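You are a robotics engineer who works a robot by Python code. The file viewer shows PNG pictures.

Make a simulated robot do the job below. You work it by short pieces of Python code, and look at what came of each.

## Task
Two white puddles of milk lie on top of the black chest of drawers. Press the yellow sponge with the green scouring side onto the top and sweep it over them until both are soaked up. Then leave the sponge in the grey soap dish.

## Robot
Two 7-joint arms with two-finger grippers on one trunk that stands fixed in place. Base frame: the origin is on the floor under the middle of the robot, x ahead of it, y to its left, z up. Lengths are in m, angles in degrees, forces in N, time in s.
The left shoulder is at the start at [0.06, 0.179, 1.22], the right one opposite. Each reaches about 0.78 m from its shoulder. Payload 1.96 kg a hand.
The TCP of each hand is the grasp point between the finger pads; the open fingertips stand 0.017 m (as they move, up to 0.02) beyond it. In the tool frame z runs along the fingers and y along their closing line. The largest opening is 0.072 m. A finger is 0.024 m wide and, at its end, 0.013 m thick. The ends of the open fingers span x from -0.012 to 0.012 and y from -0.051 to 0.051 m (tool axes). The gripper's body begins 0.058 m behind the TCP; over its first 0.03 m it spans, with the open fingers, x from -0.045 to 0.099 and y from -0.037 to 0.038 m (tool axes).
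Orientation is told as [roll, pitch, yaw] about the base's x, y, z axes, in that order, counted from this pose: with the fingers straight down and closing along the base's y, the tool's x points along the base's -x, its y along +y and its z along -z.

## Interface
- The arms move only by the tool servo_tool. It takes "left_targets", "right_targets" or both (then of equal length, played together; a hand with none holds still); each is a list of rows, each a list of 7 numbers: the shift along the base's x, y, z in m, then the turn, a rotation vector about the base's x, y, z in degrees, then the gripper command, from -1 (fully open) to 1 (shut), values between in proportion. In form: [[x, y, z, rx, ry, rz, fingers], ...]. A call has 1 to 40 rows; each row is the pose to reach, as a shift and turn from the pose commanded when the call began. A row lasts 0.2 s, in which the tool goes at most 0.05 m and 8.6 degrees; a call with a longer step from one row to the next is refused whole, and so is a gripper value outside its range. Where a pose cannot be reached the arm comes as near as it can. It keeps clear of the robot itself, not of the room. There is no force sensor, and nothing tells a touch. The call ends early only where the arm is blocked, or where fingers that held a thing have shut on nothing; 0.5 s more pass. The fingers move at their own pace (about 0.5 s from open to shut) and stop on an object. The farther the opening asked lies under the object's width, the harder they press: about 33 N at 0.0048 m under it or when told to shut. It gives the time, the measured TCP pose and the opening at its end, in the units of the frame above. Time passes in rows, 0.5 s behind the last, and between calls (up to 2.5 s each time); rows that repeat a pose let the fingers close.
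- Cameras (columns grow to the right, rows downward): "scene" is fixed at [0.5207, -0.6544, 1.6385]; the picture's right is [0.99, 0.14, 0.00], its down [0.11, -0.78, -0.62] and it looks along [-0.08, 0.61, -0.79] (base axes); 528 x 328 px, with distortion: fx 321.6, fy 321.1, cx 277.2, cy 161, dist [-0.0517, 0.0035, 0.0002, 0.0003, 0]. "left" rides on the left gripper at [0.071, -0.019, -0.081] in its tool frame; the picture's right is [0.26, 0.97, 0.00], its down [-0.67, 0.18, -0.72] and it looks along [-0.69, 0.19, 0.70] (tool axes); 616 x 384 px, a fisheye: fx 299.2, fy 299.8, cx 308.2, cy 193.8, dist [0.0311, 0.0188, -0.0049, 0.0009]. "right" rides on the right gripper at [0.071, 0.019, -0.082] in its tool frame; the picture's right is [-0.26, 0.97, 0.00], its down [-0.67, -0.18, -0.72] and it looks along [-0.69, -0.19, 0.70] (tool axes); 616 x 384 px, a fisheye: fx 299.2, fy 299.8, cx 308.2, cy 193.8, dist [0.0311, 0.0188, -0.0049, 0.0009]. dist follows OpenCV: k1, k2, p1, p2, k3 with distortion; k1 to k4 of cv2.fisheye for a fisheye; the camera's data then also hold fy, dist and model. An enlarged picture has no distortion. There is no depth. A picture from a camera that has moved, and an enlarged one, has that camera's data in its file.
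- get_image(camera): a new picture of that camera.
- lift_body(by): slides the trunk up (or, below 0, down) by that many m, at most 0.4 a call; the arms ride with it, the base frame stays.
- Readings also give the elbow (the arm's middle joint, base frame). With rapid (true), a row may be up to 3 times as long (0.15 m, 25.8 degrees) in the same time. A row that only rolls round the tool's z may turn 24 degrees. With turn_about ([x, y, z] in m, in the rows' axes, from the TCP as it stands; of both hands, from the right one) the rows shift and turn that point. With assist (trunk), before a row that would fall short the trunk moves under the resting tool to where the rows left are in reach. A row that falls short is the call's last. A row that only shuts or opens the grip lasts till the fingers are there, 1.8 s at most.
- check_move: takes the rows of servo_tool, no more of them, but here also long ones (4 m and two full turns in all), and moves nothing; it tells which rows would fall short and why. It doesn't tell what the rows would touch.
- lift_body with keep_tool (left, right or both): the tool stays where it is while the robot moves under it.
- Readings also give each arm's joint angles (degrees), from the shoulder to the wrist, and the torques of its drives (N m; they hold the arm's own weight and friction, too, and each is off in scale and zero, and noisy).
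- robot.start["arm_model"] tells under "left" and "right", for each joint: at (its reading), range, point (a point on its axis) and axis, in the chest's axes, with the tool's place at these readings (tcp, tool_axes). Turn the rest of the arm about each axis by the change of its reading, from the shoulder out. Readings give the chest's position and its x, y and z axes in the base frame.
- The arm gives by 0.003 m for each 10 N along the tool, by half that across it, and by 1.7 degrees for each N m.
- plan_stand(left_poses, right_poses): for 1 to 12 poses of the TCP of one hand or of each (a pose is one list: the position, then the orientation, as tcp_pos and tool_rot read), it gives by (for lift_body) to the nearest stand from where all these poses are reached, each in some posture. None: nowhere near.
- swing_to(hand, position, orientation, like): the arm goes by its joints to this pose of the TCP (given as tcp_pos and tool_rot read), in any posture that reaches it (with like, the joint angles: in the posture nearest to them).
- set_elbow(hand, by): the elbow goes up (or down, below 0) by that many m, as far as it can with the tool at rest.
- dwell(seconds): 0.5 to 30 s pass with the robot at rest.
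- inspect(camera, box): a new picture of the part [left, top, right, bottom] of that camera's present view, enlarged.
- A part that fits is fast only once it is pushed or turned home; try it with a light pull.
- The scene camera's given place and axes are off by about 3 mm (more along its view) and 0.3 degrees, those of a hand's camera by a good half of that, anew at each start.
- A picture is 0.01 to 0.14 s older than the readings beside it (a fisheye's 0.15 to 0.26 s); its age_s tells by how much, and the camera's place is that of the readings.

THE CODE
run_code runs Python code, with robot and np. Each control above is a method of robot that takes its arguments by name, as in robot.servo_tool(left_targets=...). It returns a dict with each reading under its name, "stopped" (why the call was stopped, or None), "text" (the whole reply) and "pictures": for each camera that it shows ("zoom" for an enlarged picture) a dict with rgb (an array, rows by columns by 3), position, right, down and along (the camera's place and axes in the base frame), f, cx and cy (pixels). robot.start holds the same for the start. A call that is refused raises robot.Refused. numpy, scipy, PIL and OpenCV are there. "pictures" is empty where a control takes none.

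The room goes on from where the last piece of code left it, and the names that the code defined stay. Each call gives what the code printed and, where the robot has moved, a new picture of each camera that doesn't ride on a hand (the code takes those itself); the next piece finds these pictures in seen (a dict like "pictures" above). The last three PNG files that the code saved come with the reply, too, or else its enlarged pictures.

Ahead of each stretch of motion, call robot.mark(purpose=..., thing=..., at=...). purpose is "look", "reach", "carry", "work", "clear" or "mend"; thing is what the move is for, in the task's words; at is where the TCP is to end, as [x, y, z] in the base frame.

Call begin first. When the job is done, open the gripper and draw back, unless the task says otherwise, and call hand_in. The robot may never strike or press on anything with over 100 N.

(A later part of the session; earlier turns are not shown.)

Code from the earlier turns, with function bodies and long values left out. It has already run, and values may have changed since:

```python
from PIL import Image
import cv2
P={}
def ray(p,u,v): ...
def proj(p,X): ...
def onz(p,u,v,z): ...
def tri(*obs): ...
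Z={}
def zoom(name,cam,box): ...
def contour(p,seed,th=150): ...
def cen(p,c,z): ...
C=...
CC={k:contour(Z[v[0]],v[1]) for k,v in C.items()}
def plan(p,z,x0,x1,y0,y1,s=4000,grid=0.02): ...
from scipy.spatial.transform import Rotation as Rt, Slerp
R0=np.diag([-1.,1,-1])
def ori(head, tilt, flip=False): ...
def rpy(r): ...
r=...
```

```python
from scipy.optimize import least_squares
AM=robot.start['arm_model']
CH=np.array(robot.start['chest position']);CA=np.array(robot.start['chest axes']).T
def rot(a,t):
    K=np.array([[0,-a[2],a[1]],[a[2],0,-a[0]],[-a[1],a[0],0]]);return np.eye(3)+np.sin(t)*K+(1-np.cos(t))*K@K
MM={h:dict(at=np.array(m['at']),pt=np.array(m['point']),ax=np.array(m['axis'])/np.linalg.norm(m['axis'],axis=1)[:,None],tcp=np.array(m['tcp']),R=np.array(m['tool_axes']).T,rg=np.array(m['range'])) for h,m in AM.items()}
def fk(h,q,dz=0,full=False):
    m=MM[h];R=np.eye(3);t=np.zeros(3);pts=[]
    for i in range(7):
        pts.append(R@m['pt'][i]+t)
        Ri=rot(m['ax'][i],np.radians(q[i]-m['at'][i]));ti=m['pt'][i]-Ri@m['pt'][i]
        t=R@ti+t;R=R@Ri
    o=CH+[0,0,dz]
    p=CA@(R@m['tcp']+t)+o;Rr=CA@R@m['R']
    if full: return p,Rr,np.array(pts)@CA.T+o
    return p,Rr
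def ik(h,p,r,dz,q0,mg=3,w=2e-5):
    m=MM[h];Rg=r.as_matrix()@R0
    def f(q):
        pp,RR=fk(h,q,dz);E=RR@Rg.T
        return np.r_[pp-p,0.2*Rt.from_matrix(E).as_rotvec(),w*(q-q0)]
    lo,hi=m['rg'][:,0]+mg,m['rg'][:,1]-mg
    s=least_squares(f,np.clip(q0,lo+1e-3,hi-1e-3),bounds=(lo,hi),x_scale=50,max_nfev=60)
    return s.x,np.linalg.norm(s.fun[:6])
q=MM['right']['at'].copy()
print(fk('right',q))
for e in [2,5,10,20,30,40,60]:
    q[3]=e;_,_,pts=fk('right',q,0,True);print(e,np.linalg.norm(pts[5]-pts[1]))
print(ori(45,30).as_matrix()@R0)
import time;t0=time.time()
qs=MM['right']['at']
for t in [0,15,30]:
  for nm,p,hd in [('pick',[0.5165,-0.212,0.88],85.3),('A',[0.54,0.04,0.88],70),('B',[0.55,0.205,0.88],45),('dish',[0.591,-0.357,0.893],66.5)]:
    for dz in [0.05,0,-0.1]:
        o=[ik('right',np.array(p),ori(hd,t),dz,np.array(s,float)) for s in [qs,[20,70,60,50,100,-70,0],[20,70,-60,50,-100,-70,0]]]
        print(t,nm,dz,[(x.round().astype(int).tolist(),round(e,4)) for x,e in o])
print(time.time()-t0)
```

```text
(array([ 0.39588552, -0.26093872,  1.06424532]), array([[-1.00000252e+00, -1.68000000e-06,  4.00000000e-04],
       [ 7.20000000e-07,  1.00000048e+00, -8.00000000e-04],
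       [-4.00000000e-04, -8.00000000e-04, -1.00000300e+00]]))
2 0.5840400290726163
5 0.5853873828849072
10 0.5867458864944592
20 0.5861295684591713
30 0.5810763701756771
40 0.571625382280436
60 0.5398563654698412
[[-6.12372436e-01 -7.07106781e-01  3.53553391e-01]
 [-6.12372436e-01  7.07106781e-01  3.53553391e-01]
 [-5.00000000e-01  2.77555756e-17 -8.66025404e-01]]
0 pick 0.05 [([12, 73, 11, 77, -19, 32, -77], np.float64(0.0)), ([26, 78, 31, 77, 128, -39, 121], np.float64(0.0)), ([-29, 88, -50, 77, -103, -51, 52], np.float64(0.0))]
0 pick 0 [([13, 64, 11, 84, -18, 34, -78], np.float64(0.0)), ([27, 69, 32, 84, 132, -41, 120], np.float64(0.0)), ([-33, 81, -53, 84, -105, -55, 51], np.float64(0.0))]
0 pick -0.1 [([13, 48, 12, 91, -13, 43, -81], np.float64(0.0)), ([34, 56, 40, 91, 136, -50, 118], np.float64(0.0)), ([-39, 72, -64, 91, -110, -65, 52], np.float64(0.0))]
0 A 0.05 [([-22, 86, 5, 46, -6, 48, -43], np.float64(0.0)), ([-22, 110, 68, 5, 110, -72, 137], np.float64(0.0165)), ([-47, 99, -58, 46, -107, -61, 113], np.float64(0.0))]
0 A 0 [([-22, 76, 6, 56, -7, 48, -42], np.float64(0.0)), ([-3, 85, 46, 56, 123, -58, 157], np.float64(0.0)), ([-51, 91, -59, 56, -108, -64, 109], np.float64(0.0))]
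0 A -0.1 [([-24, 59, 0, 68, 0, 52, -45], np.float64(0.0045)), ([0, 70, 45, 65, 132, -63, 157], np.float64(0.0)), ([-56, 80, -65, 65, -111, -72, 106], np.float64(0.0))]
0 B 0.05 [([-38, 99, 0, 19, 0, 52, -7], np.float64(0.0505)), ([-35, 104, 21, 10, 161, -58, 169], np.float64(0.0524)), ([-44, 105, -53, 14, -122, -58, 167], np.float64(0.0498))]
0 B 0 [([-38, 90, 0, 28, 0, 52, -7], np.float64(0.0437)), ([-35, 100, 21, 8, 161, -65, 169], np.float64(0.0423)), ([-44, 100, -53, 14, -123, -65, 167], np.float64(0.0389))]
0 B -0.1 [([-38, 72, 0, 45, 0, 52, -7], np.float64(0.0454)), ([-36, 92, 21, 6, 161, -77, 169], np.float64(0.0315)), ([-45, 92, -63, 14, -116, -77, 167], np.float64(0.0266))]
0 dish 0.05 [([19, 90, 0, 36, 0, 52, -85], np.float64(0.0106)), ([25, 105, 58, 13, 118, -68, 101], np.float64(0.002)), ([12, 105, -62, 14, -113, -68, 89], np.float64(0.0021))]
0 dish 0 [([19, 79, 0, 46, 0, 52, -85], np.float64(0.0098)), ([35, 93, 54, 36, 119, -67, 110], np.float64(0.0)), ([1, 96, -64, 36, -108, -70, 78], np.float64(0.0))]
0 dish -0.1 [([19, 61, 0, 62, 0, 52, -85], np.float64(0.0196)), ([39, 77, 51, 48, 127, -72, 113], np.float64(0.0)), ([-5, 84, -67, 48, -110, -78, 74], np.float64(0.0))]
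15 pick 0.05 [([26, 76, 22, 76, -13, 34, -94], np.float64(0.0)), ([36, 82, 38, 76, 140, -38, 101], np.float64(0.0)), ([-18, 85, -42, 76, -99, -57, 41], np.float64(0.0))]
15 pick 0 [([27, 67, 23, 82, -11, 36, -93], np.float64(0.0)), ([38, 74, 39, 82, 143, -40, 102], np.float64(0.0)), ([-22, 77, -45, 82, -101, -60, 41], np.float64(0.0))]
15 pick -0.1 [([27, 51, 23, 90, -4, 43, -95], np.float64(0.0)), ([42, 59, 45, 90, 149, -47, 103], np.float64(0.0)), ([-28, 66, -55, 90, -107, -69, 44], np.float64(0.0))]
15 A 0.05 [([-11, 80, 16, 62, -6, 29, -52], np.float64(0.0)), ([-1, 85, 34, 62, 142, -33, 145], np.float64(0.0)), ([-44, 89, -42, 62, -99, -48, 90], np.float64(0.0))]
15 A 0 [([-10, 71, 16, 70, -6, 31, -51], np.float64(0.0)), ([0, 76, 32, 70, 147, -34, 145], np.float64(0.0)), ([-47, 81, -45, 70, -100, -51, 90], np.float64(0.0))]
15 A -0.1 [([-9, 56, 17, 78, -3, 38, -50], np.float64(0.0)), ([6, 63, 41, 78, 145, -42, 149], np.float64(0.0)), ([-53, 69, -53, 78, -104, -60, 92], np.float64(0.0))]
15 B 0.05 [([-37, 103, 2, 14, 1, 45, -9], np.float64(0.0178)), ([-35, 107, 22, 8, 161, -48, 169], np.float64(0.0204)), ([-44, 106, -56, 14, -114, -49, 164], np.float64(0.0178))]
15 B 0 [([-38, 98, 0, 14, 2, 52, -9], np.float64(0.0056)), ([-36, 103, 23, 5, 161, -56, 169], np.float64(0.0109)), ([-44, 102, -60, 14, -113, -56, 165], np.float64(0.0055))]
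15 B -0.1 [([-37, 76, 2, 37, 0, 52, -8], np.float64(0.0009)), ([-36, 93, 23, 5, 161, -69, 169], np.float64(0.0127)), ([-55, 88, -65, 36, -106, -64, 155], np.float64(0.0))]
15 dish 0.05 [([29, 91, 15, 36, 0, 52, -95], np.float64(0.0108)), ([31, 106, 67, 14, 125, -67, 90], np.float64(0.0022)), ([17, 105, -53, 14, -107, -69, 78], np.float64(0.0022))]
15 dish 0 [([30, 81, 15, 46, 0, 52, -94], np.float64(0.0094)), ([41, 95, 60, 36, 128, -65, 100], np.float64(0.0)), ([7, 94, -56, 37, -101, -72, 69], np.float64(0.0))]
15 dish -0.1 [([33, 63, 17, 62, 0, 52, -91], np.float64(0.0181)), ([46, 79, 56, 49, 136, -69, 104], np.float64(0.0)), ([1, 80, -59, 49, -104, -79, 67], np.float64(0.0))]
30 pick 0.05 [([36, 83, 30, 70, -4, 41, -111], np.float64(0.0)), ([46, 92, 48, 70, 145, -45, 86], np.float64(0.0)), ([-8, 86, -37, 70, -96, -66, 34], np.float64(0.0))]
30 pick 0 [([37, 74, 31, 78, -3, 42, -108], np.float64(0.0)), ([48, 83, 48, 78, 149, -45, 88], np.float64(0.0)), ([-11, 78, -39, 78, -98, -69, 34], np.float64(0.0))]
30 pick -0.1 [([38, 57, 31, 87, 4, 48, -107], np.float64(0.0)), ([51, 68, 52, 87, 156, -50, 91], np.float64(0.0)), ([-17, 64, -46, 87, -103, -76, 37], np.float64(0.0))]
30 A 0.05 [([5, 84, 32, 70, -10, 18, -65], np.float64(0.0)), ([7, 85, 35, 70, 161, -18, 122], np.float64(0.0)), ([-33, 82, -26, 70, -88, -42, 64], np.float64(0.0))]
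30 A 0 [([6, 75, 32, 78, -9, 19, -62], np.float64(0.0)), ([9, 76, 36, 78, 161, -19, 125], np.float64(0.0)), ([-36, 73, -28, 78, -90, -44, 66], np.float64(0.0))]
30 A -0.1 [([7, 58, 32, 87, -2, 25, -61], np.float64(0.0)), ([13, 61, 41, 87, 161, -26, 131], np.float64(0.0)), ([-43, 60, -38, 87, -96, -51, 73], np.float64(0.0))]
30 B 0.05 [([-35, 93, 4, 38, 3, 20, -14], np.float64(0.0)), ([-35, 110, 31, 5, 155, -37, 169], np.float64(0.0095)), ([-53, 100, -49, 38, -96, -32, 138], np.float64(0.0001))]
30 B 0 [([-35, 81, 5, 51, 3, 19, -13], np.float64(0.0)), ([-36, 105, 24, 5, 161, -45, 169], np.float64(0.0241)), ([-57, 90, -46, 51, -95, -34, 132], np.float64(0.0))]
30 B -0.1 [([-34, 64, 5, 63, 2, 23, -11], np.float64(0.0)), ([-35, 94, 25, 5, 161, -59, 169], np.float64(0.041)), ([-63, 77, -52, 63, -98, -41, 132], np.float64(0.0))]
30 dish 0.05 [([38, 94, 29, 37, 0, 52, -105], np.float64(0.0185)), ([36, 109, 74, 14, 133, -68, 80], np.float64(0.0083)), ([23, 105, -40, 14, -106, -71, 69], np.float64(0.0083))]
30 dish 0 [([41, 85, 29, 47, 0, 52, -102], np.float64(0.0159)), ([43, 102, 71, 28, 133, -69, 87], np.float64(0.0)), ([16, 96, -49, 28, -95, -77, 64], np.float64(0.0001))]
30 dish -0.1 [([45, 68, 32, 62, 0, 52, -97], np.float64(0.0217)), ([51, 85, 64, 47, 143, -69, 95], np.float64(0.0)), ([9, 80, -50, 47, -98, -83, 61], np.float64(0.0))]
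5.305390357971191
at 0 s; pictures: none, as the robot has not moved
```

```python
print('cabinet corner',tri((P['scene'],433,135),(P['left'],16,360)))
CMD={'right':[np.array(robot.start['right_tcp_pos']),Rt.identity()],'left':[np.array(robot.start['left_tcp_pos']),Rt.identity()]}
def row(h,p,r,g):
    p0,r0=CMD[h];return [float(v) for v in np.r_[np.array(p)-p0,(r*r0.inv()).as_rotvec(degrees=True),g]]
def lean(head,d): # lean fingers outward about the sponge's long axis
    a=np.radians(head);return Rt.from_rotvec(-np.radians(d)*np.array([np.cos(a),np.sin(a),0]))
for t in [20,25,30]:
    for dz in [0.03,0,-0.03]:
        o=[]
        for d in [0,2,4,6]:
            x,e=ik('right',np.array([0.591,-0.357,0.895]),lean(66.5,d)*ori(66.5,t),dz,np.array([30,81,15,46,0,50,-94.]),mg=1);o.append((d,round(e,4),round(x[5]),round(x[3])))
        x,e=ik('right',np.array([0.542,0.235,0.88]),ori(25,t),dz,np.array([-30,81,15,46,0,30,0.]),mg=1)
        print(t,dz,o,'B',x.round(),round(e,4))
for t in [20,25,30]:
  for d in [0,4]:
    W=[([0.5165,-0.23,0.95],ori(85.3,t)),([0.5165,-0.212,0.883],ori(85.3,t)),([0.51,-0.1,0.95],ori(75,t)),([0.54,0.0,0.88],ori(25,t)),([0.542,0.2,0.88],ori(25,t)),([0.542,0.235,0.88],ori(25,t)),([0.5,0.0,0.98],ori(45,t)),([0.5,-0.25,0.98],ori(66,t)),([0.591,-0.357,0.93],lean(66.5,d)*ori(66.5,t)),([0.591,-0.357,0.895],lean(66.5,d)*ori(66.5,t))]
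    r=robot.check_move(right_targets=[row('right',p,o,-1) for p,o in W],left_targets=[row('left',[0.31,0.40,1.14],Rt.from_euler('z',0,degrees=True),-1)]*len(W))
    print(t,d,r['text'])
```

```text
cabinet corner (array([ 0.75143447, -0.21782765,  1.20240971]), [0.0017, 0.0017])
20 0.03 [(0, np.float64(0.0087), 54, 38), (2, np.float64(0.0032), 54, 37), (4, np.float64(0.0), 52, 39), (6, np.float64(0.0), 48, 43)] B [-42. 102.   0.  14.  -9.  44.  22.] 0.0136
20 0 [(0, np.float64(0.008), 54, 44), (2, np.float64(0.0024), 54, 43), (4, np.float64(0.0), 52, 45), (6, np.float64(0.0), 48, 49)] B [-42.  99.   1.  14.  -9.  48.  22.] 0.0063
20 -0.03 [(0, np.float64(0.0088), 54, 50), (2, np.float64(0.0031), 54, 49), (4, np.float64(0.0), 52, 50), (6, np.float64(0.0), 49, 54)] B [-42.  95.   2.  15. -10.  51.  22.] 0.0004
25 0.03 [(0, np.float64(0.0111), 54, 39), (2, np.float64(0.0058), 54, 38), (4, np.float64(0.0006), 54, 36), (6, np.float64(0.0), 50, 41)] B [-43. 102.  -1.  14. -11.  40.  25.] 0.0043
25 0 [(0, np.float64(0.0102), 54, 45), (2, np.float64(0.0048), 54, 44), (4, np.float64(0.0), 54, 43), (6, np.float64(0.0), 50, 47)] B [-44.  92.  -3.  27.  -9.  37.  25.] 0.0
25 -0.03 [(0, np.float64(0.0107), 54, 50), (2, np.float64(0.0052), 54, 49), (4, np.float64(0.0), 54, 49), (6, np.float64(0.0), 50, 52)] B [-44.  84.  -4.  37.  -8.  36.  25.] 0.0
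30 0.03 [(0, np.float64(0.0142), 54, 39), (2, np.float64(0.0093), 54, 38), (4, np.float64(0.0043), 54, 37), (6, np.float64(0.0), 54, 37)] B [-45.  95.  -7.  29.  -8.  28.  29.] 0.0
30 0 [(0, np.float64(0.013), 54, 45), (2, np.float64(0.0079), 54, 44), (4, np.float64(0.0028), 54, 43), (6, np.float64(0.0), 52, 45)] B [-47.  87.  -9.  40.  -6.  26.  28.] 0.0
30 -0.03 [(0, np.float64(0.0132), 54, 50), (2, np.float64(0.008), 54, 50), (4, np.float64(0.0028), 54, 49), (6, np.float64(0.0), 53, 50)] B [-47.  80.  -9.  46.  -5.  26.  27.] 0.0
20 0 right hand would fall short: row 6, 9, 10 (row 6: the arm is stretched; short by 0.013 m and 0.0 degrees; another posture of the arm reaches the last pose; with assist the robot looks for a place from which the rows are in reach)
20 4 right hand would fall short: row 6 (row 6: the arm is stretched; short by 0.013 m and 0.0 degrees; another posture of the arm reaches the last pose; with assist the robot looks for a place from which the rows are in reach)
25 0 right hand would fall short: row 9, 10 (row 9: joint 6 at its end (1 is at the shoulder); short by 0.023 m and 0.0 degrees; another posture of the arm reaches the last pose; with assist the robot looks for a place from which the rows are in reach)
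25 4 every row is in reach
30 0 right hand would fall short: row 9, 10 (row 9: joint 6 at its end (1 is at the shoulder); short by 0.031 m and 0.0 degrees; another posture of the arm reaches the last pose; with assist the robot looks for a place from which the rows are in reach)
30 4 right hand would fall short: row 9, 10 (row 9: joint 6 at its end (1 is at the shoulder); short by 0.006 m and 0.0 degrees; another posture of the arm reaches the last pose; with assist the robot looks for a place from which the rows are in reach)
at 0 s; pictures: scene
```

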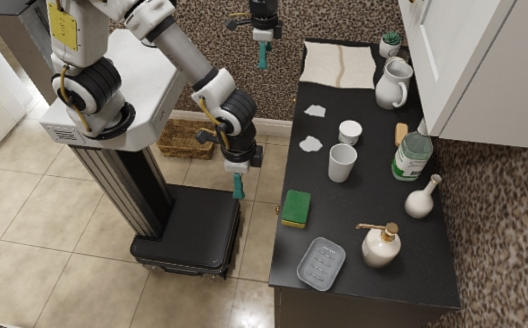

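```python
from scipy.interpolate import PchipInterpolator
def path(h,W,vs=0.04,va=7.5,n=None,ease=True):
    p0,r0=CMD[h];ps=[p0]+[np.array(w[0],float) for w in W];rs=[r0]+[w[1] for w in W]
    s=np.r_[0,np.cumsum([max(np.linalg.norm(ps[i+1]-ps[i])/vs,np.degrees((rs[i+1]*rs[i].inv()).magnitude())/va,1e-3) for i in range(len(W))])]
    fp=PchipInterpolator(s,np.array(ps));fr=Slerp(s,Rt.concatenate(rs))
    N=n or max(2,int(np.ceil(s[-1]))+2)
    while True:
        v=np.ones(N)
        if ease: v=np.minimum(1,np.minimum(np.arange(N)+1,N-np.arange(N))/3)
        u=np.minimum(np.cumsum(v)/v.sum(),1)*s[-1];L=[(fp(x),fr(x)) for x in u];A=[(p0,r0)]+L
        if all(np.linalg.norm(A[i+1][0]-A[i][0])<0.049 and np.degrees((A[i+1][1]*A[i][1].inv()).magnitude())<8.5 for i in range(N)): return L
        N+=1
def go(L,g,LL=None,check=False):
    gs=g if isinstance(g,list) else [g]*len(L)
    kw=dict(right_targets=[row('right',p,r,x) for (p,r),x in zip(L,gs)])
    if LL: kw['left_targets']=[row('left',p,r,-1) for p,r in LL]
    c=robot.check_move(**kw)['text']
    if check or 'every row is in reach' not in c: print('CHECK',len(L),c);return None
    r=robot.servo_tool(**kw);CMD['right']=list(L[-1])
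    if LL: CMD['left']=list(LL[-1])
    print(r['text']);print('cmd',L[-1][0].round(4),rpy(L[-1][1]),'stopped',r['stopped']);return r
def snap(c,name=None):
    p=robot.get_image(camera=c)['pictures'][c];Image.fromarray(p['rgb']).resize((p['rgb'].shape[1]*2,p['rgb'].shape[0]*2),Image.LANCZOS).save((name or c)+'.png');return p
T=25
pre=[0.5158,-0.220,0.925]
L=path('right',[([0.49,-0.235,0.985],ori(68,19)),(pre,ori(85.3,T))])
LL=path('left',[([0.32,0.38,1.14],Rt.identity())],n=len(L))
robot.mark(purpose='reach',thing='yellow sponge',at=[0.5165,-0.212,0.882])
r=go(L,-1,LL)
pr=snap('right')
```

```text
clock: 4.0
left_tcp_pos: [0.3178, 0.3811, 1.1391]
left_tool_rot: [-0.1, 0.0, 0.0]
left_width: 0.0719
left_joint angles: [16.1, 4.6, -22.8, 122.4, 2.2, 53.4, -40.1]
left_joint torques: [0.37, -7.95, -0.27, -5.69, 0.01, -0.04, 0.02]
left_elbow: [0.1052, 0.2054, 1.4889]
right_tcp_pos: [0.5152, -0.2201, 0.923]
right_tool_rot: [0.0, -25.0, 85.2]
right_width: 0.0719
right_joint angles: [31.8, 62.7, 23.0, 84.1, 5.6, 42.0, -109.2]
right_joint torques: [-0.68, -14.65, 2.47, -3.93, 0.25, 0.2, 0.01]
right_elbow: [0.2842, -0.3001, 1.3173]
left joints allow a turn about the tool's z of: [130.0, -210.0]
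right joints allow a turn about the tool's z of: [310.0, -90.0]
trunk travel left (down, up): [-0.765, 0.225]
chest position: [0.0032, 0.0, 1.2181]
chest axes: [[1.0, 0.0, -0.0017], [0.0, 1.0, 0.0], [0.0017, 0.0, 1.0]]
cmd [ 0.5158 -0.22    0.925 ] [-0.0, -25.0, 85.3] stopped None
at 4 s; pictures: scene, right.png
```

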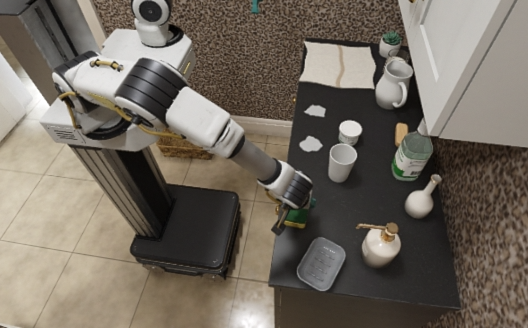

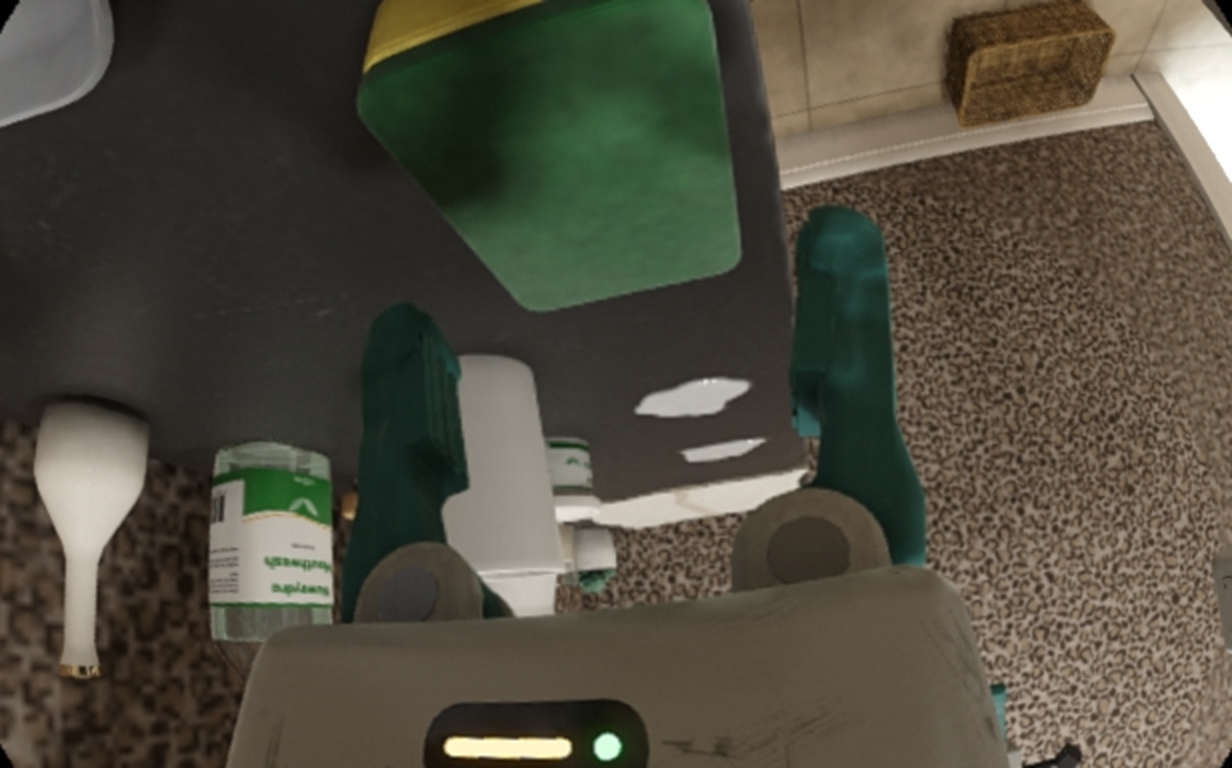

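```python
print({k:v for k,v in pr.items() if k!='rgb'})
Image.fromarray(np.hstack([plan(pr,z,0.46,0.58,-0.28,-0.14) for z in [0.879,0.881]])).save('a.png')
p=zoom('r_pd2','right',[300,165,400,250])
g=(p['rgb'].min(2)>150).astype(np.uint8);n,l,st,ce=cv2.connectedComponentsWithStats(g);print(st[st[:,4]>300],ce[st[:,4]>300])
print(fk('right',np.array(r['right_joint angles']))[0])
```

```text
{'position': array([ 0.4882, -0.3156,  0.9669]), 'right': array([-0.9421,  0.3163,  0.112 ]), 'down': array([0.2087, 0.2912, 0.9336]), 'along': array([ 0.2627,  0.9029, -0.3403]), 'f': 299.2, 'cx': 308.2, 'cy': 193.8, 'fy': 299.8, 'dist': array([ 0.0311,  0.0188, -0.0049,  0.0009]), 'model': 'fisheye', 'age_s': 0.222}
r_pd2 (616, 616, 3) {'position': array([ 0.4882, -0.3156,  0.9669]), 'right': array([-0.9421,  0.3163,  0.112 ]), 'down': array([0.2087, 0.2912, 0.9336]), 'along': array([ 0.2627,  0.9029, -0.3403]), 'f': 1774.5, 'cx': 49.0, 'cy': 222.6, 'age_s': 0.222}
[[     0      0    616    616 302613]
 [   106    196    343    112  23568]
 [   246    378    254     67   8198]
 [     0    477    616    139  45046]] [[306.14095891 270.95175026]
 [281.23290054 255.22212322]
 [365.87618931 412.40985606]
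 [319.7641522  561.15872663]]
[ 0.51510199 -0.21948647  0.92221633]
at 4 s; pictures: a.png, r_pd2.png
```

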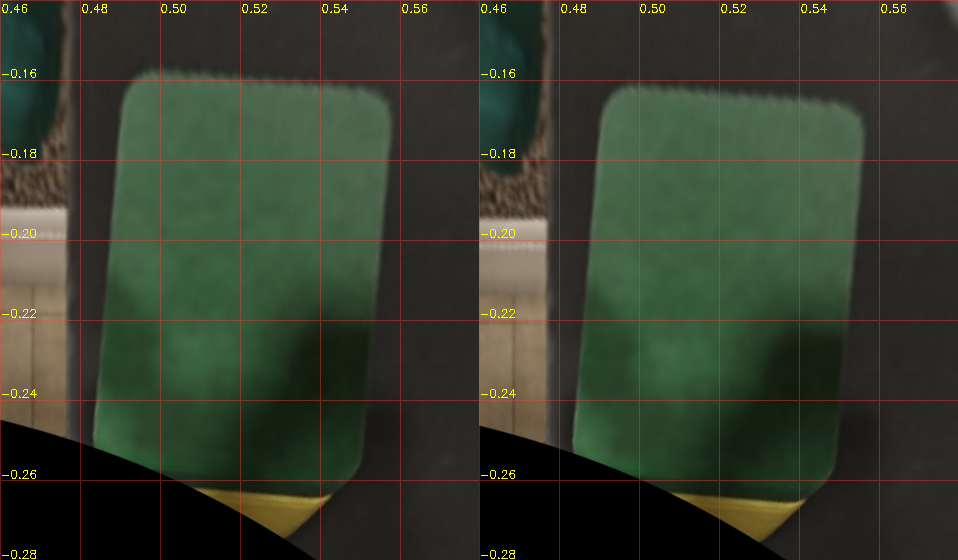

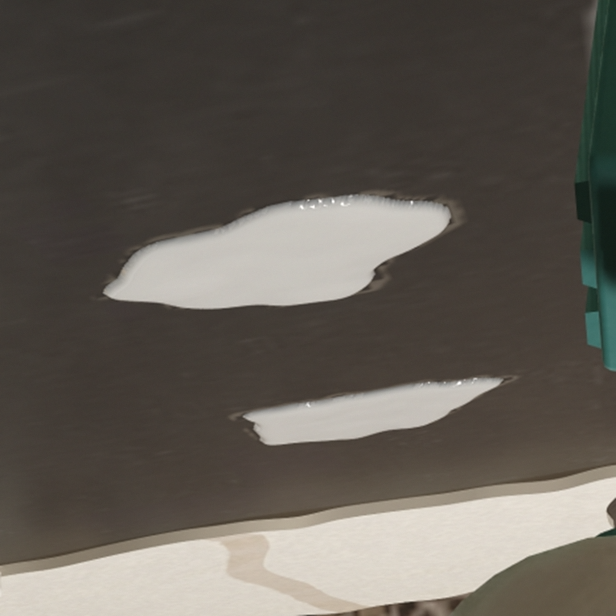

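```python
for k,s in [('A',(280,255)),('B',(366,412))]:
    c=contour(Z['r_pd2'],s)
    for z in [0.849,0.851,0.853]: print(k,z,cen(Z['r_pd2'],c,z))
zoom('fL','right',[160,140,280,260]);zoom('fR','right',[350,100,470,220]);zoom('sF','scene',[265,170,335,240])
```

```text
A 0.849 (array([0.54409033, 0.04995754]), 3525.7206892810646, array([0.50663396, 0.01620996]), array([0.58297964, 0.08820574]))
A 0.851 (array([0.54314223, 0.04375639]), 3407.117856600322, array([0.50632126, 0.01058129]), array([0.58137184, 0.08135577]))
A 0.853 (array([0.54219414, 0.03755524]), 3290.5444440586725, array([0.50600855, 0.00495262]), array([0.57976405, 0.0745058 ]))
B 0.849 (array([0.55149972, 0.21571822]), 3283.6447452667635, array([0.51008182, 0.18693697]), array([0.58552851, 0.24724508]))
B 0.851 (array([0.55042593, 0.20670519]), 3173.184976323042, array([0.50971063, 0.17841217]), array([0.58387747, 0.23769724]))
B 0.853 (array([0.54935215, 0.19769216]), 3064.6155362217687, array([0.50933944, 0.16988736]), array([0.58222644, 0.2281494 ]))
fL (616, 616, 3) {'position': array([ 0.4882, -0.3156,  0.9669]), 'right': array([-0.9421,  0.3163,  0.112 ]), 'down': array([0.2087, 0.2912, 0.9336]), 'along': array([ 0.2627,  0.9029, -0.3403]), 'f': 1373.3, 'cx': 745.9, 'cy': 275.9, 'age_s': 0.222}
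fR (616, 616, 3) {'position': array([ 0.4882, -0.3156,  0.9669]), 'right': array([-0.9421,  0.3163,  0.112 ]), 'down': array([0.2087, 0.2912, 0.9336]), 'along': array([ 0.2627,  0.9029, -0.3403]), 'f': 1305.7, 'cx': -184.0, 'cy': 476.4, 'age_s': 0.222}
sF (328, 528, 3) {'position': array([ 0.5207, -0.6544,  1.6385]), 'right': array([0.9905, 0.1373, 0.    ]), 'down': array([ 0.1082, -0.7802, -0.6161]), 'along': array([-0.0846,  0.6103, -0.7877]), 'f': 1497.8, 'cx': 157.1, 'cy': -42.0, 'age_s': 0.028}
at 4 s; pictures: fL.png, fR.png, sF.png
```

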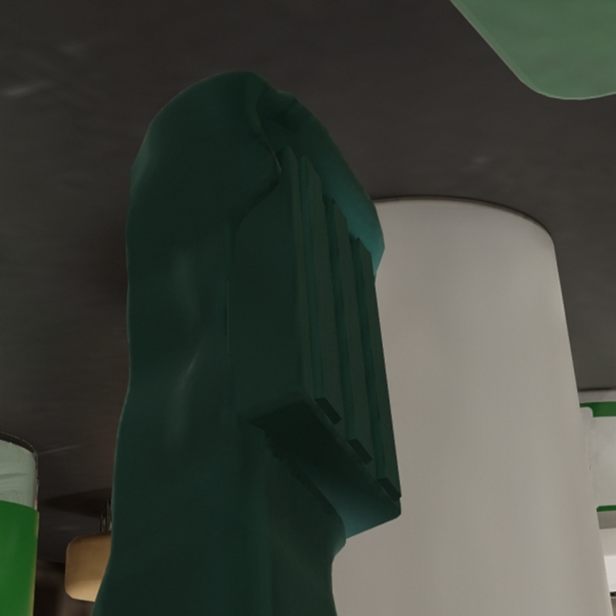

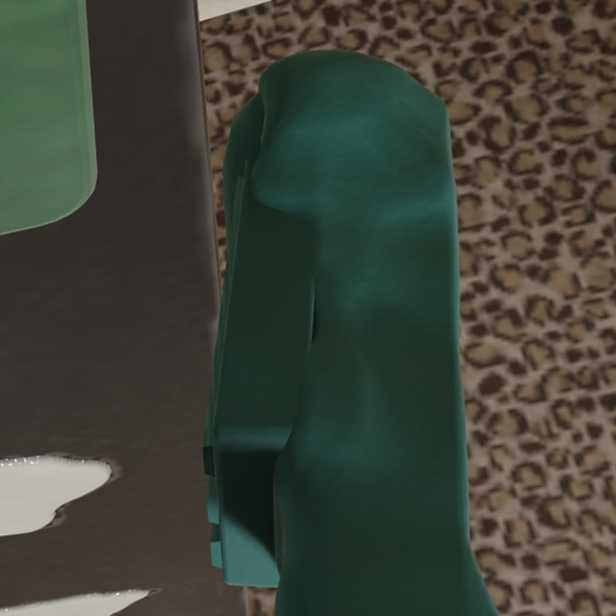

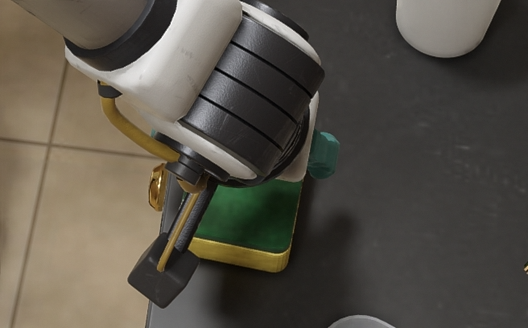

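```python
tp=np.array(r['right_tcp_pos']);RT=Rt.from_euler('xyz',r['right_tool_rot'],degrees=True).as_matrix()@R0
def sym(a,b,w):
    o,ra=ray(Z['fL'],*a);_,rb=ray(Z['fR'],*b)
    s,res,_,_=np.linalg.lstsq(np.stack([-ra,rb],1),RT[:,1]*w,rcond=None)
    m=o+(s[0]*ra+s[1]*rb)/2;return (RT.T@(m-tp)).round(4),np.sqrt(res)
print(sym((325,397),(203,446),0.072))
print(sym((401,496),(211,566),0.072))
print(sym((399,515),(225,584),0.074))
print(sym((289,148),(247,162),0.074))
```

```text
(array([-0.012 , -0.0058, -0.0035]), array([4.64731934e-05]))
(array([-0.0278, -0.006 , -0.0035]), array([0.00012638]))
(array([-0.0298, -0.006 , -0.0042]), array([0.00017748]))
(array([ 0.0077, -0.0003,  0.0067]), array([1.56596826e-05]))
at 4 s; pictures: none, as the robot has not moved
```

```python
G=[0.5195,-0.212,0.884]
L=path('right',[([0.5192,-0.214,0.903],ori(85.3,T)),(G,ori(85.3,T))],n=5)
r=go(L+[L[-1]],[-1]*5+[1])
pg=snap('right');zoom('sF','scene',[265,170,335,240]);
```

```text
clock: 8.7
left_tcp_pos: [0.3175, 0.3816, 1.1392]
left_tool_rot: [-0.1, 0.0, 0.0]
left_width: 0.0719
left_joint angles: [16.1, 4.7, -22.8, 122.3, 2.2, 53.5, -40.1]
left_joint torques: [0.45, -7.66, -0.16, -5.89, 0.04, 0.04, -0.01]
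left_elbow: [0.1068, 0.2036, 1.4838]
right_tcp_pos: [0.5199, -0.2093, 0.8875]
right_tool_rot: [-0.2, -25.0, 85.3]
right_width: 0.013
right_joint angles: [29.9, 69.2, 22.6, 79.7, 4.9, 39.6, -109.4]
right_joint torques: [-0.41, -13.0, 1.24, -2.88, -0.16, -0.06, -0.02]
right_elbow: [0.2944, -0.2977, 1.2863]
right joints allow a turn about the tool's z of: [310.0, -100.0]
trunk travel left (down, up): [-0.765, 0.225]
chest position: [0.002, 0.0002, 1.2204]
chest axes: [[1.0, 0.0, -0.0012], [0.0, 1.0, -0.0003], [0.0012, 0.0003, 1.0]]
cmd [ 0.5195 -0.212   0.884 ] [0.0, -25.0, 85.3] stopped None
sF (328, 528, 3) {'position': array([ 0.5207, -0.6544,  1.6385]), 'right': array([0.9905, 0.1373, 0.    ]), 'down': array([ 0.1082, -0.7802, -0.6161]), 'along': array([-0.0846,  0.6103, -0.7877]), 'f': 1497.8, 'cx': 157.1, 'cy': -42.0, 'age_s': 0.031}
at 9 s; pictures: scene, right.png, sF.png
```

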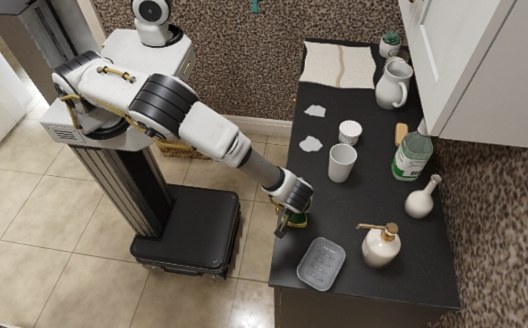

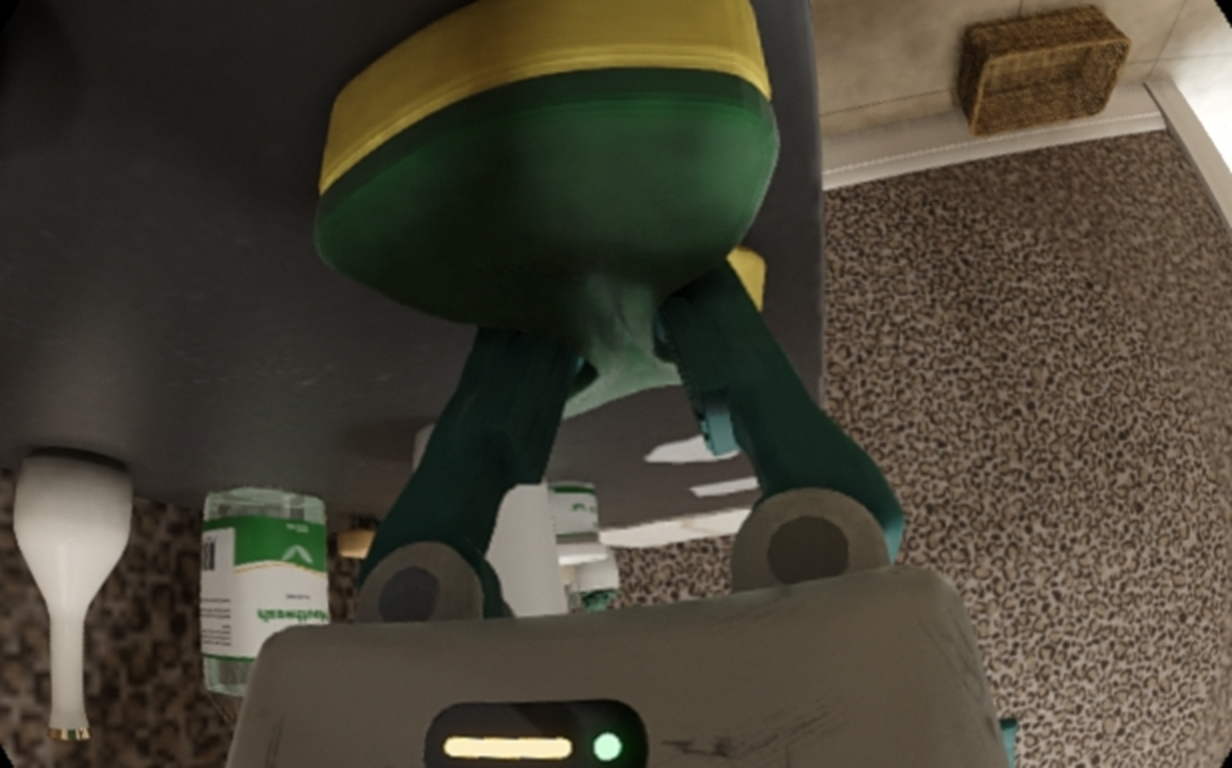

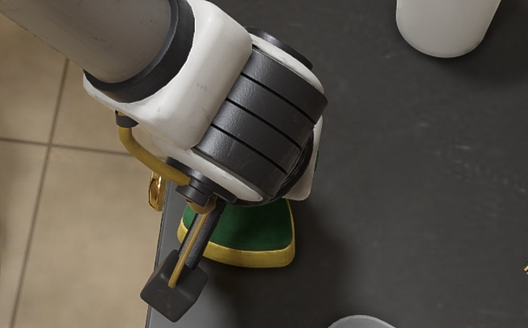

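```python
pl=snap('left');uv=proj(pl,[0.52,-0.21,0.87])[0];print(uv)
u,v=uv.astype(int).tolist()
zoom('l_g','left',[max(0,u-30),max(0,v-35),max(40,u+30),v+35]);
```

```text
[-28.87225394 101.88359242]
l_g (616, 616, 3) {'position': array([0.2466, 0.3612, 1.2196]), 'right': array([-2.615e-01,  9.652e-01,  2.000e-04]), 'down': array([0.6754, 0.1828, 0.7144]), 'along': array([ 0.6896,  0.187 , -0.6997]), 'f': 1384.3, 'cx': 2275.2, 'cy': 956.9, 'age_s': 0.215}
at 9 s; pictures: left.png, l_g.png
```

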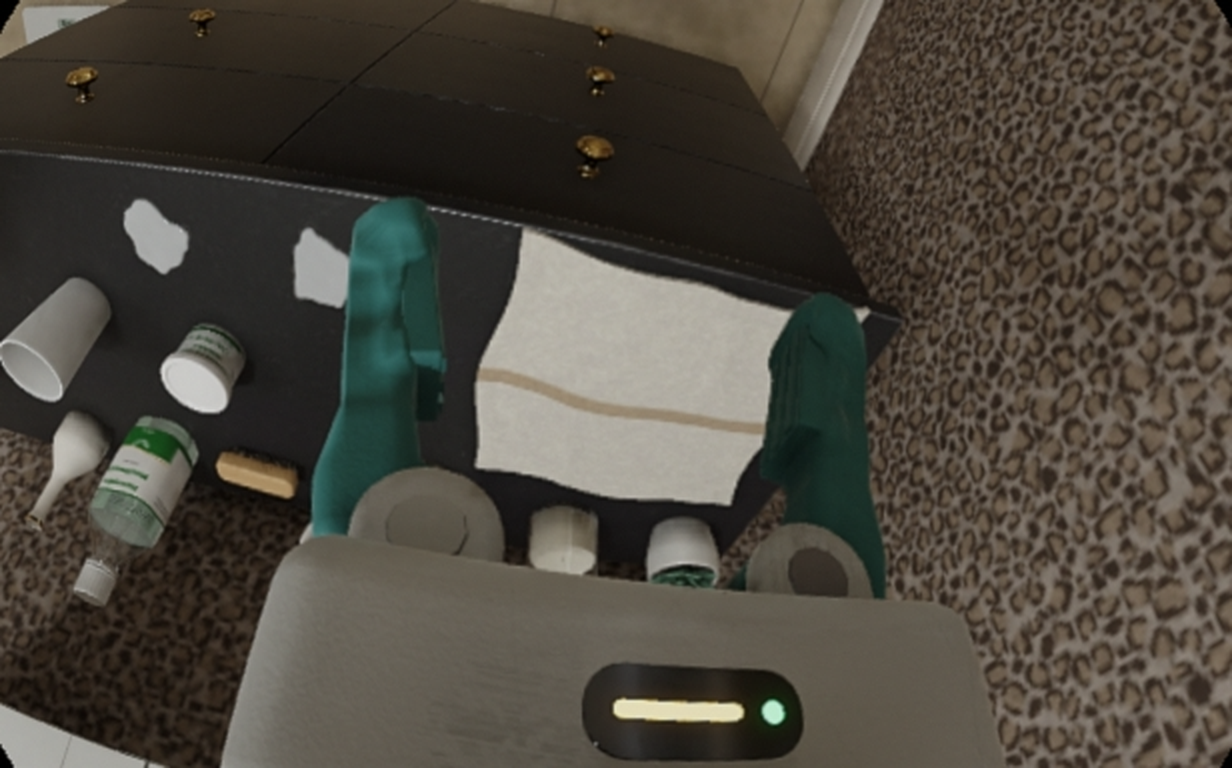

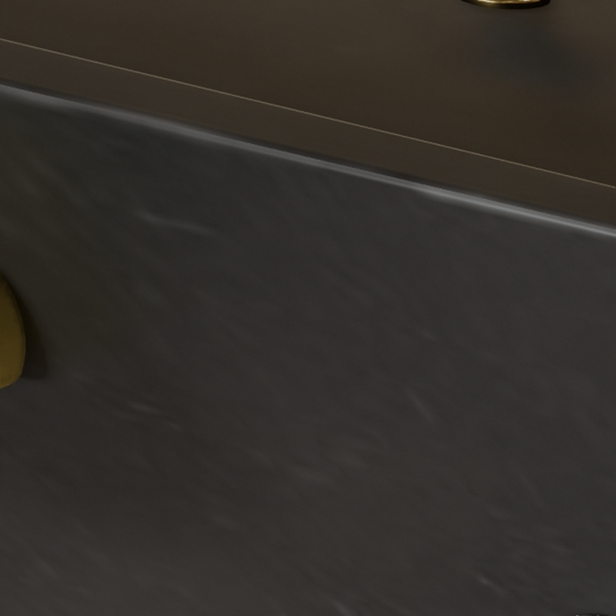

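```python
GR=-0.03
r=go([tuple(CMD['right'])],GR)
pg=snap('right');zoom('sF','scene',[265,170,335,240]);
```

```text
clock: 10.0
left_tcp_pos: [0.3176, 0.3815, 1.1393]
left_tool_rot: [-0.1, 0.0, 0.0]
left_width: 0.0719
left_joint angles: [16.1, 4.6, -22.8, 122.3, 2.2, 53.5, -40.1]
left_joint torques: [0.21, -7.56, -0.02, -5.82, 0.03, 0.01, 0.04]
left_elbow: [0.1068, 0.2036, 1.4838]
right_tcp_pos: [0.5212, -0.2093, 0.887]
right_tool_rot: [0.0, -25.3, 85.2]
right_width: 0.0295
right_joint angles: [29.9, 69.4, 22.6, 79.4, 4.9, 39.9, -109.4]
right_joint torques: [-0.55, -13.82, 1.97, -3.41, 0.06, 0.17, 0.03]
right_elbow: [0.2935, -0.2957, 1.2849]
right joints allow a turn about the tool's z of: [310.0, -100.0]
trunk travel left (down, up): [-0.765, 0.225]
chest position: [0.0022, 0.0, 1.2204]
chest axes: [[1.0, 0.0, -0.0014], [0.0, 1.0, -0.0002], [0.0014, 0.0002, 1.0]]
cmd [ 0.5195 -0.212   0.884 ] [0.0, -25.0, 85.3] stopped None
sF (328, 528, 3) {'position': array([ 0.5207, -0.6544,  1.6385]), 'right': array([0.9905, 0.1373, 0.    ]), 'down': array([ 0.1082, -0.7802, -0.6161]), 'along': array([-0.0846,  0.6103, -0.7877]), 'f': 1497.8, 'cx': 157.1, 'cy': -42.0, 'age_s': 0.034}
at 10 s; pictures: scene, right.png, sF.png
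```

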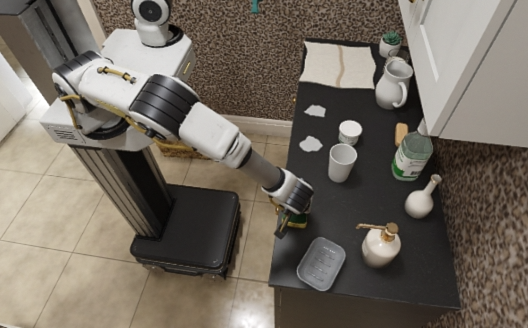

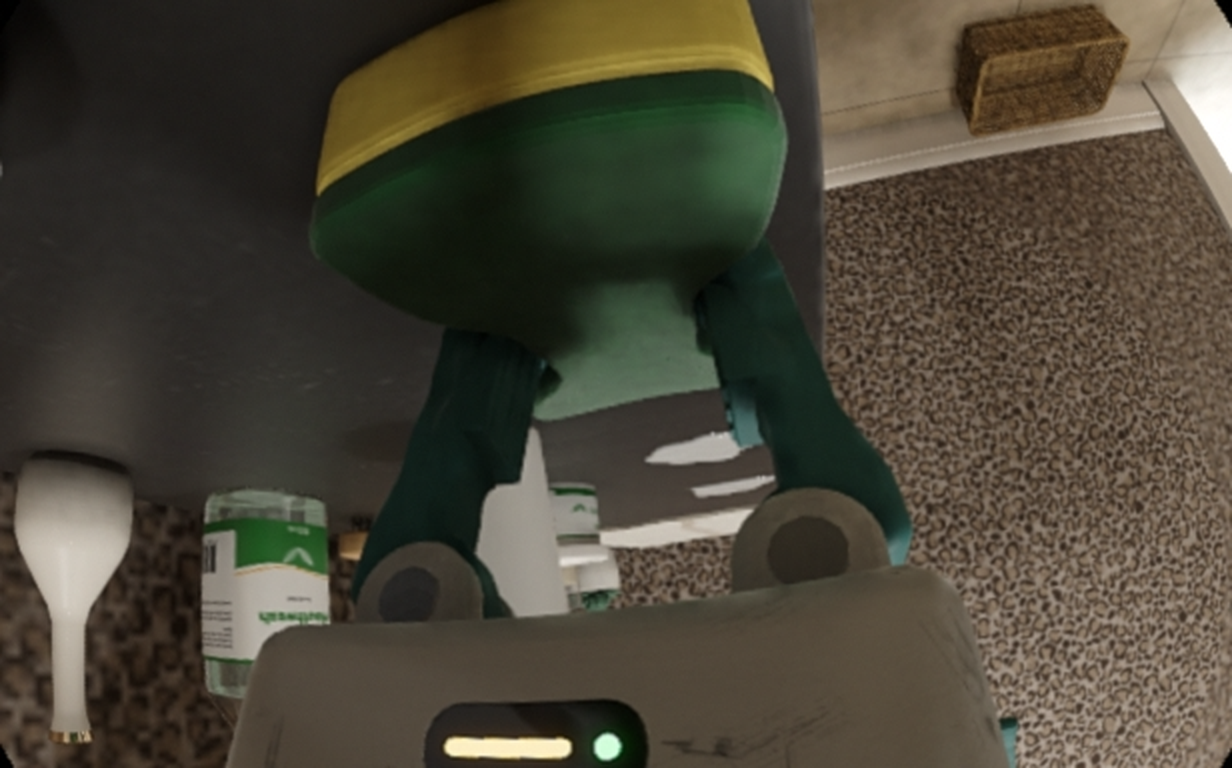

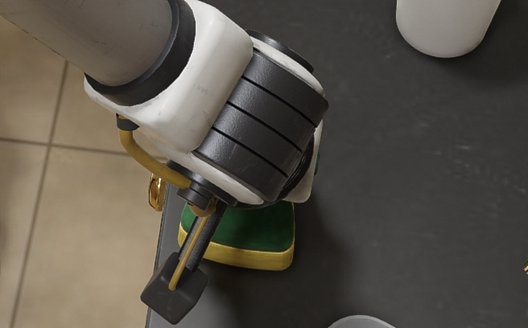

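```python
S=[0.538,-0.012,0.896]
L=path('right',[([0.517,-0.200,0.912],ori(83,T)),([0.505,-0.12,0.928],ori(62,T)),([0.512,-0.05,0.918],ori(38,T)),(S,ori(25,T))])
robot.mark(purpose='carry',thing='yellow sponge',at=S)
r=go(L,GR)
pg2=snap('right');pl=robot.get_image(camera='left')['pictures']['left']
def zat(name,cam,p,X,w):
    u,v=proj(p,X)[0].astype(int).tolist();H,W=p['rgb'].shape[:2];return zoom(name,cam,[max(0,u-w),max(0,v-w),min(W,u+w),min(H,v+w)])
zat('l_g','left',pl,[0.54,0.0,0.87],45);zat('s_g','scene',P['scene'],[0.54,0.02,0.87],35);
```

```text
clock: 12.8
left_tcp_pos: [0.3178, 0.3816, 1.1386]
left_tool_rot: [-0.1, 0.0, 0.0]
left_width: 0.0719
left_joint angles: [16.1, 4.6, -22.8, 122.4, 2.2, 53.5, -40.1]
left_joint torques: [0.3, -7.35, -0.09, -5.96, 0.04, -0.03, -0.02]
left_elbow: [0.1048, 0.2029, 1.4855]
right_tcp_pos: [0.5369, -0.0095, 0.8946]
right_tool_rot: [-0.1, -24.8, 25.0]
right_width: 0.0372
right_joint angles: [-18.1, 59.5, 0.4, 92.9, 40.2, 3.7, -46.4]
right_joint torques: [-0.2, -15.17, -0.21, -4.32, -0.13, -0.36, -0.04]
right_elbow: [0.2998, -0.1024, 1.3272]
right joints allow a turn about the tool's z of: [250.0, -230.0]
trunk travel left (down, up): [-0.765, 0.225]
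chest position: [0.002, 0.002, 1.2204]
chest axes: [[1.0, 0.0, -0.0017], [0.0, 1.0, -0.0008], [0.0017, 0.0008, 1.0]]
cmd [ 0.538 -0.012  0.896] [0.0, -25.0, 25.0] stopped None
l_g (616, 616, 3) {'position': array([0.2473, 0.3617, 1.2204]), 'right': array([-0.2621,  0.965 ,  0.0016]), 'down': array([0.677 , 0.1827, 0.7129]), 'along': array([ 0.6877,  0.188 , -0.7012]), 'f': 854.8, 'cx': 1331.9, 'cy': 609.7, 'age_s': 0.224}
s_g (328, 528, 3) {'position': array([ 0.5207, -0.6544,  1.6385]), 'right': array([0.9905, 0.1373, 0.    ]), 'down': array([ 0.1082, -0.7802, -0.6161]), 'along': array([-0.0846,  0.6103, -0.7877]), 'f': 1501.7, 'cx': 100.8, 'cy': 239.3, 'age_s': 0.04}
at 13 s; pictures: scene, right.png, l_g.png, s_g.png
```

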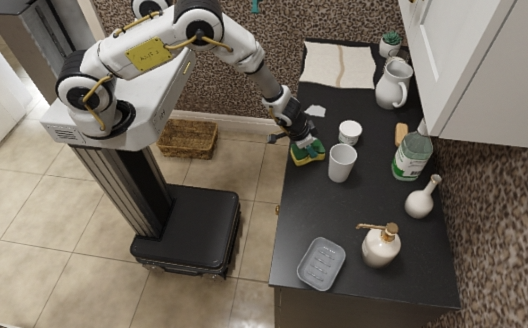

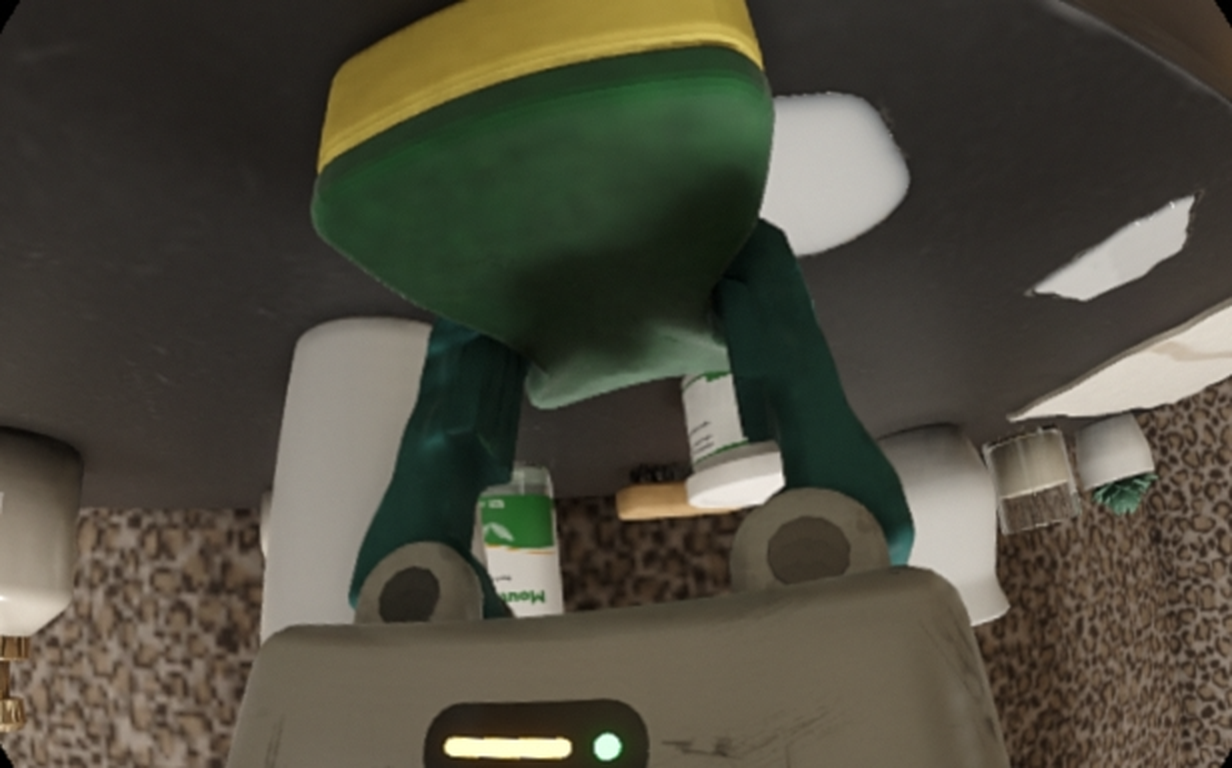

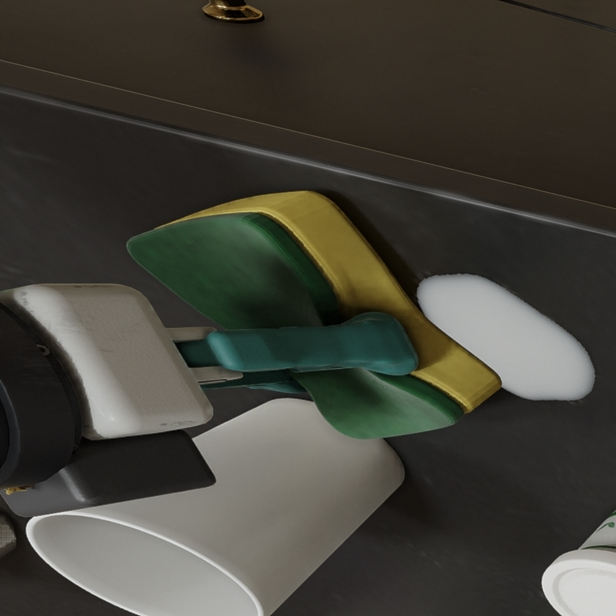

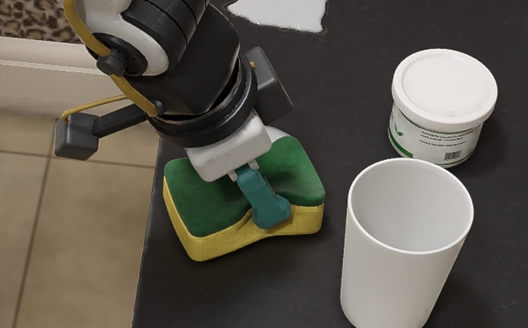

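```python
def over(im,x0,y1,s):
    for k in ['lA','lB']:
        X=np.array([onz(Z['l_pd'],u,v,0.8515)[:2] for u,v in CC[k]]);cv2.polylines(im,[np.stack([(X[:,0]-x0)*s,(y1-X[:,1])*s],1).astype(np.int32)],True,(0,255,255),1)
    return im
Image.fromarray(np.hstack([over(plan(p,0.8515,0.46,0.63,-0.08,0.12,s=3000),0.46,0.12,3000) for p in [Z['l_g'],Z['s_g'],pg2]])).save('a.png')
print('top corner near/-y',tri((Z['l_g'],129,244),(Z['s_g'],193,235)))
print('top corner near/+y',tri((Z['l_g'],245,217),(Z['s_g'],166,164)))
print('top corner far/+y',tri((Z['l_g'],453,424),(Z['s_g'],294,139)))
print('top corner far/-y',tri((Z['l_g'],340,435),(Z['s_g'],323,196)))
```

```text
top corner near/-y (array([ 0.50035131, -0.05586197,  0.88313416]), [0.0031, 0.0031])
top corner near/+y (array([ 0.47547913, -0.00222298,  0.88648567]), [0.0017, 0.0017])
top corner far/+y (array([0.55914254, 0.03304532, 0.88636835]), [0.003, 0.003])
top corner far/-y (array([ 0.57926122, -0.01716518,  0.88851128]), [0.0014, 0.0014])
at 13 s; pictures: a.png
```

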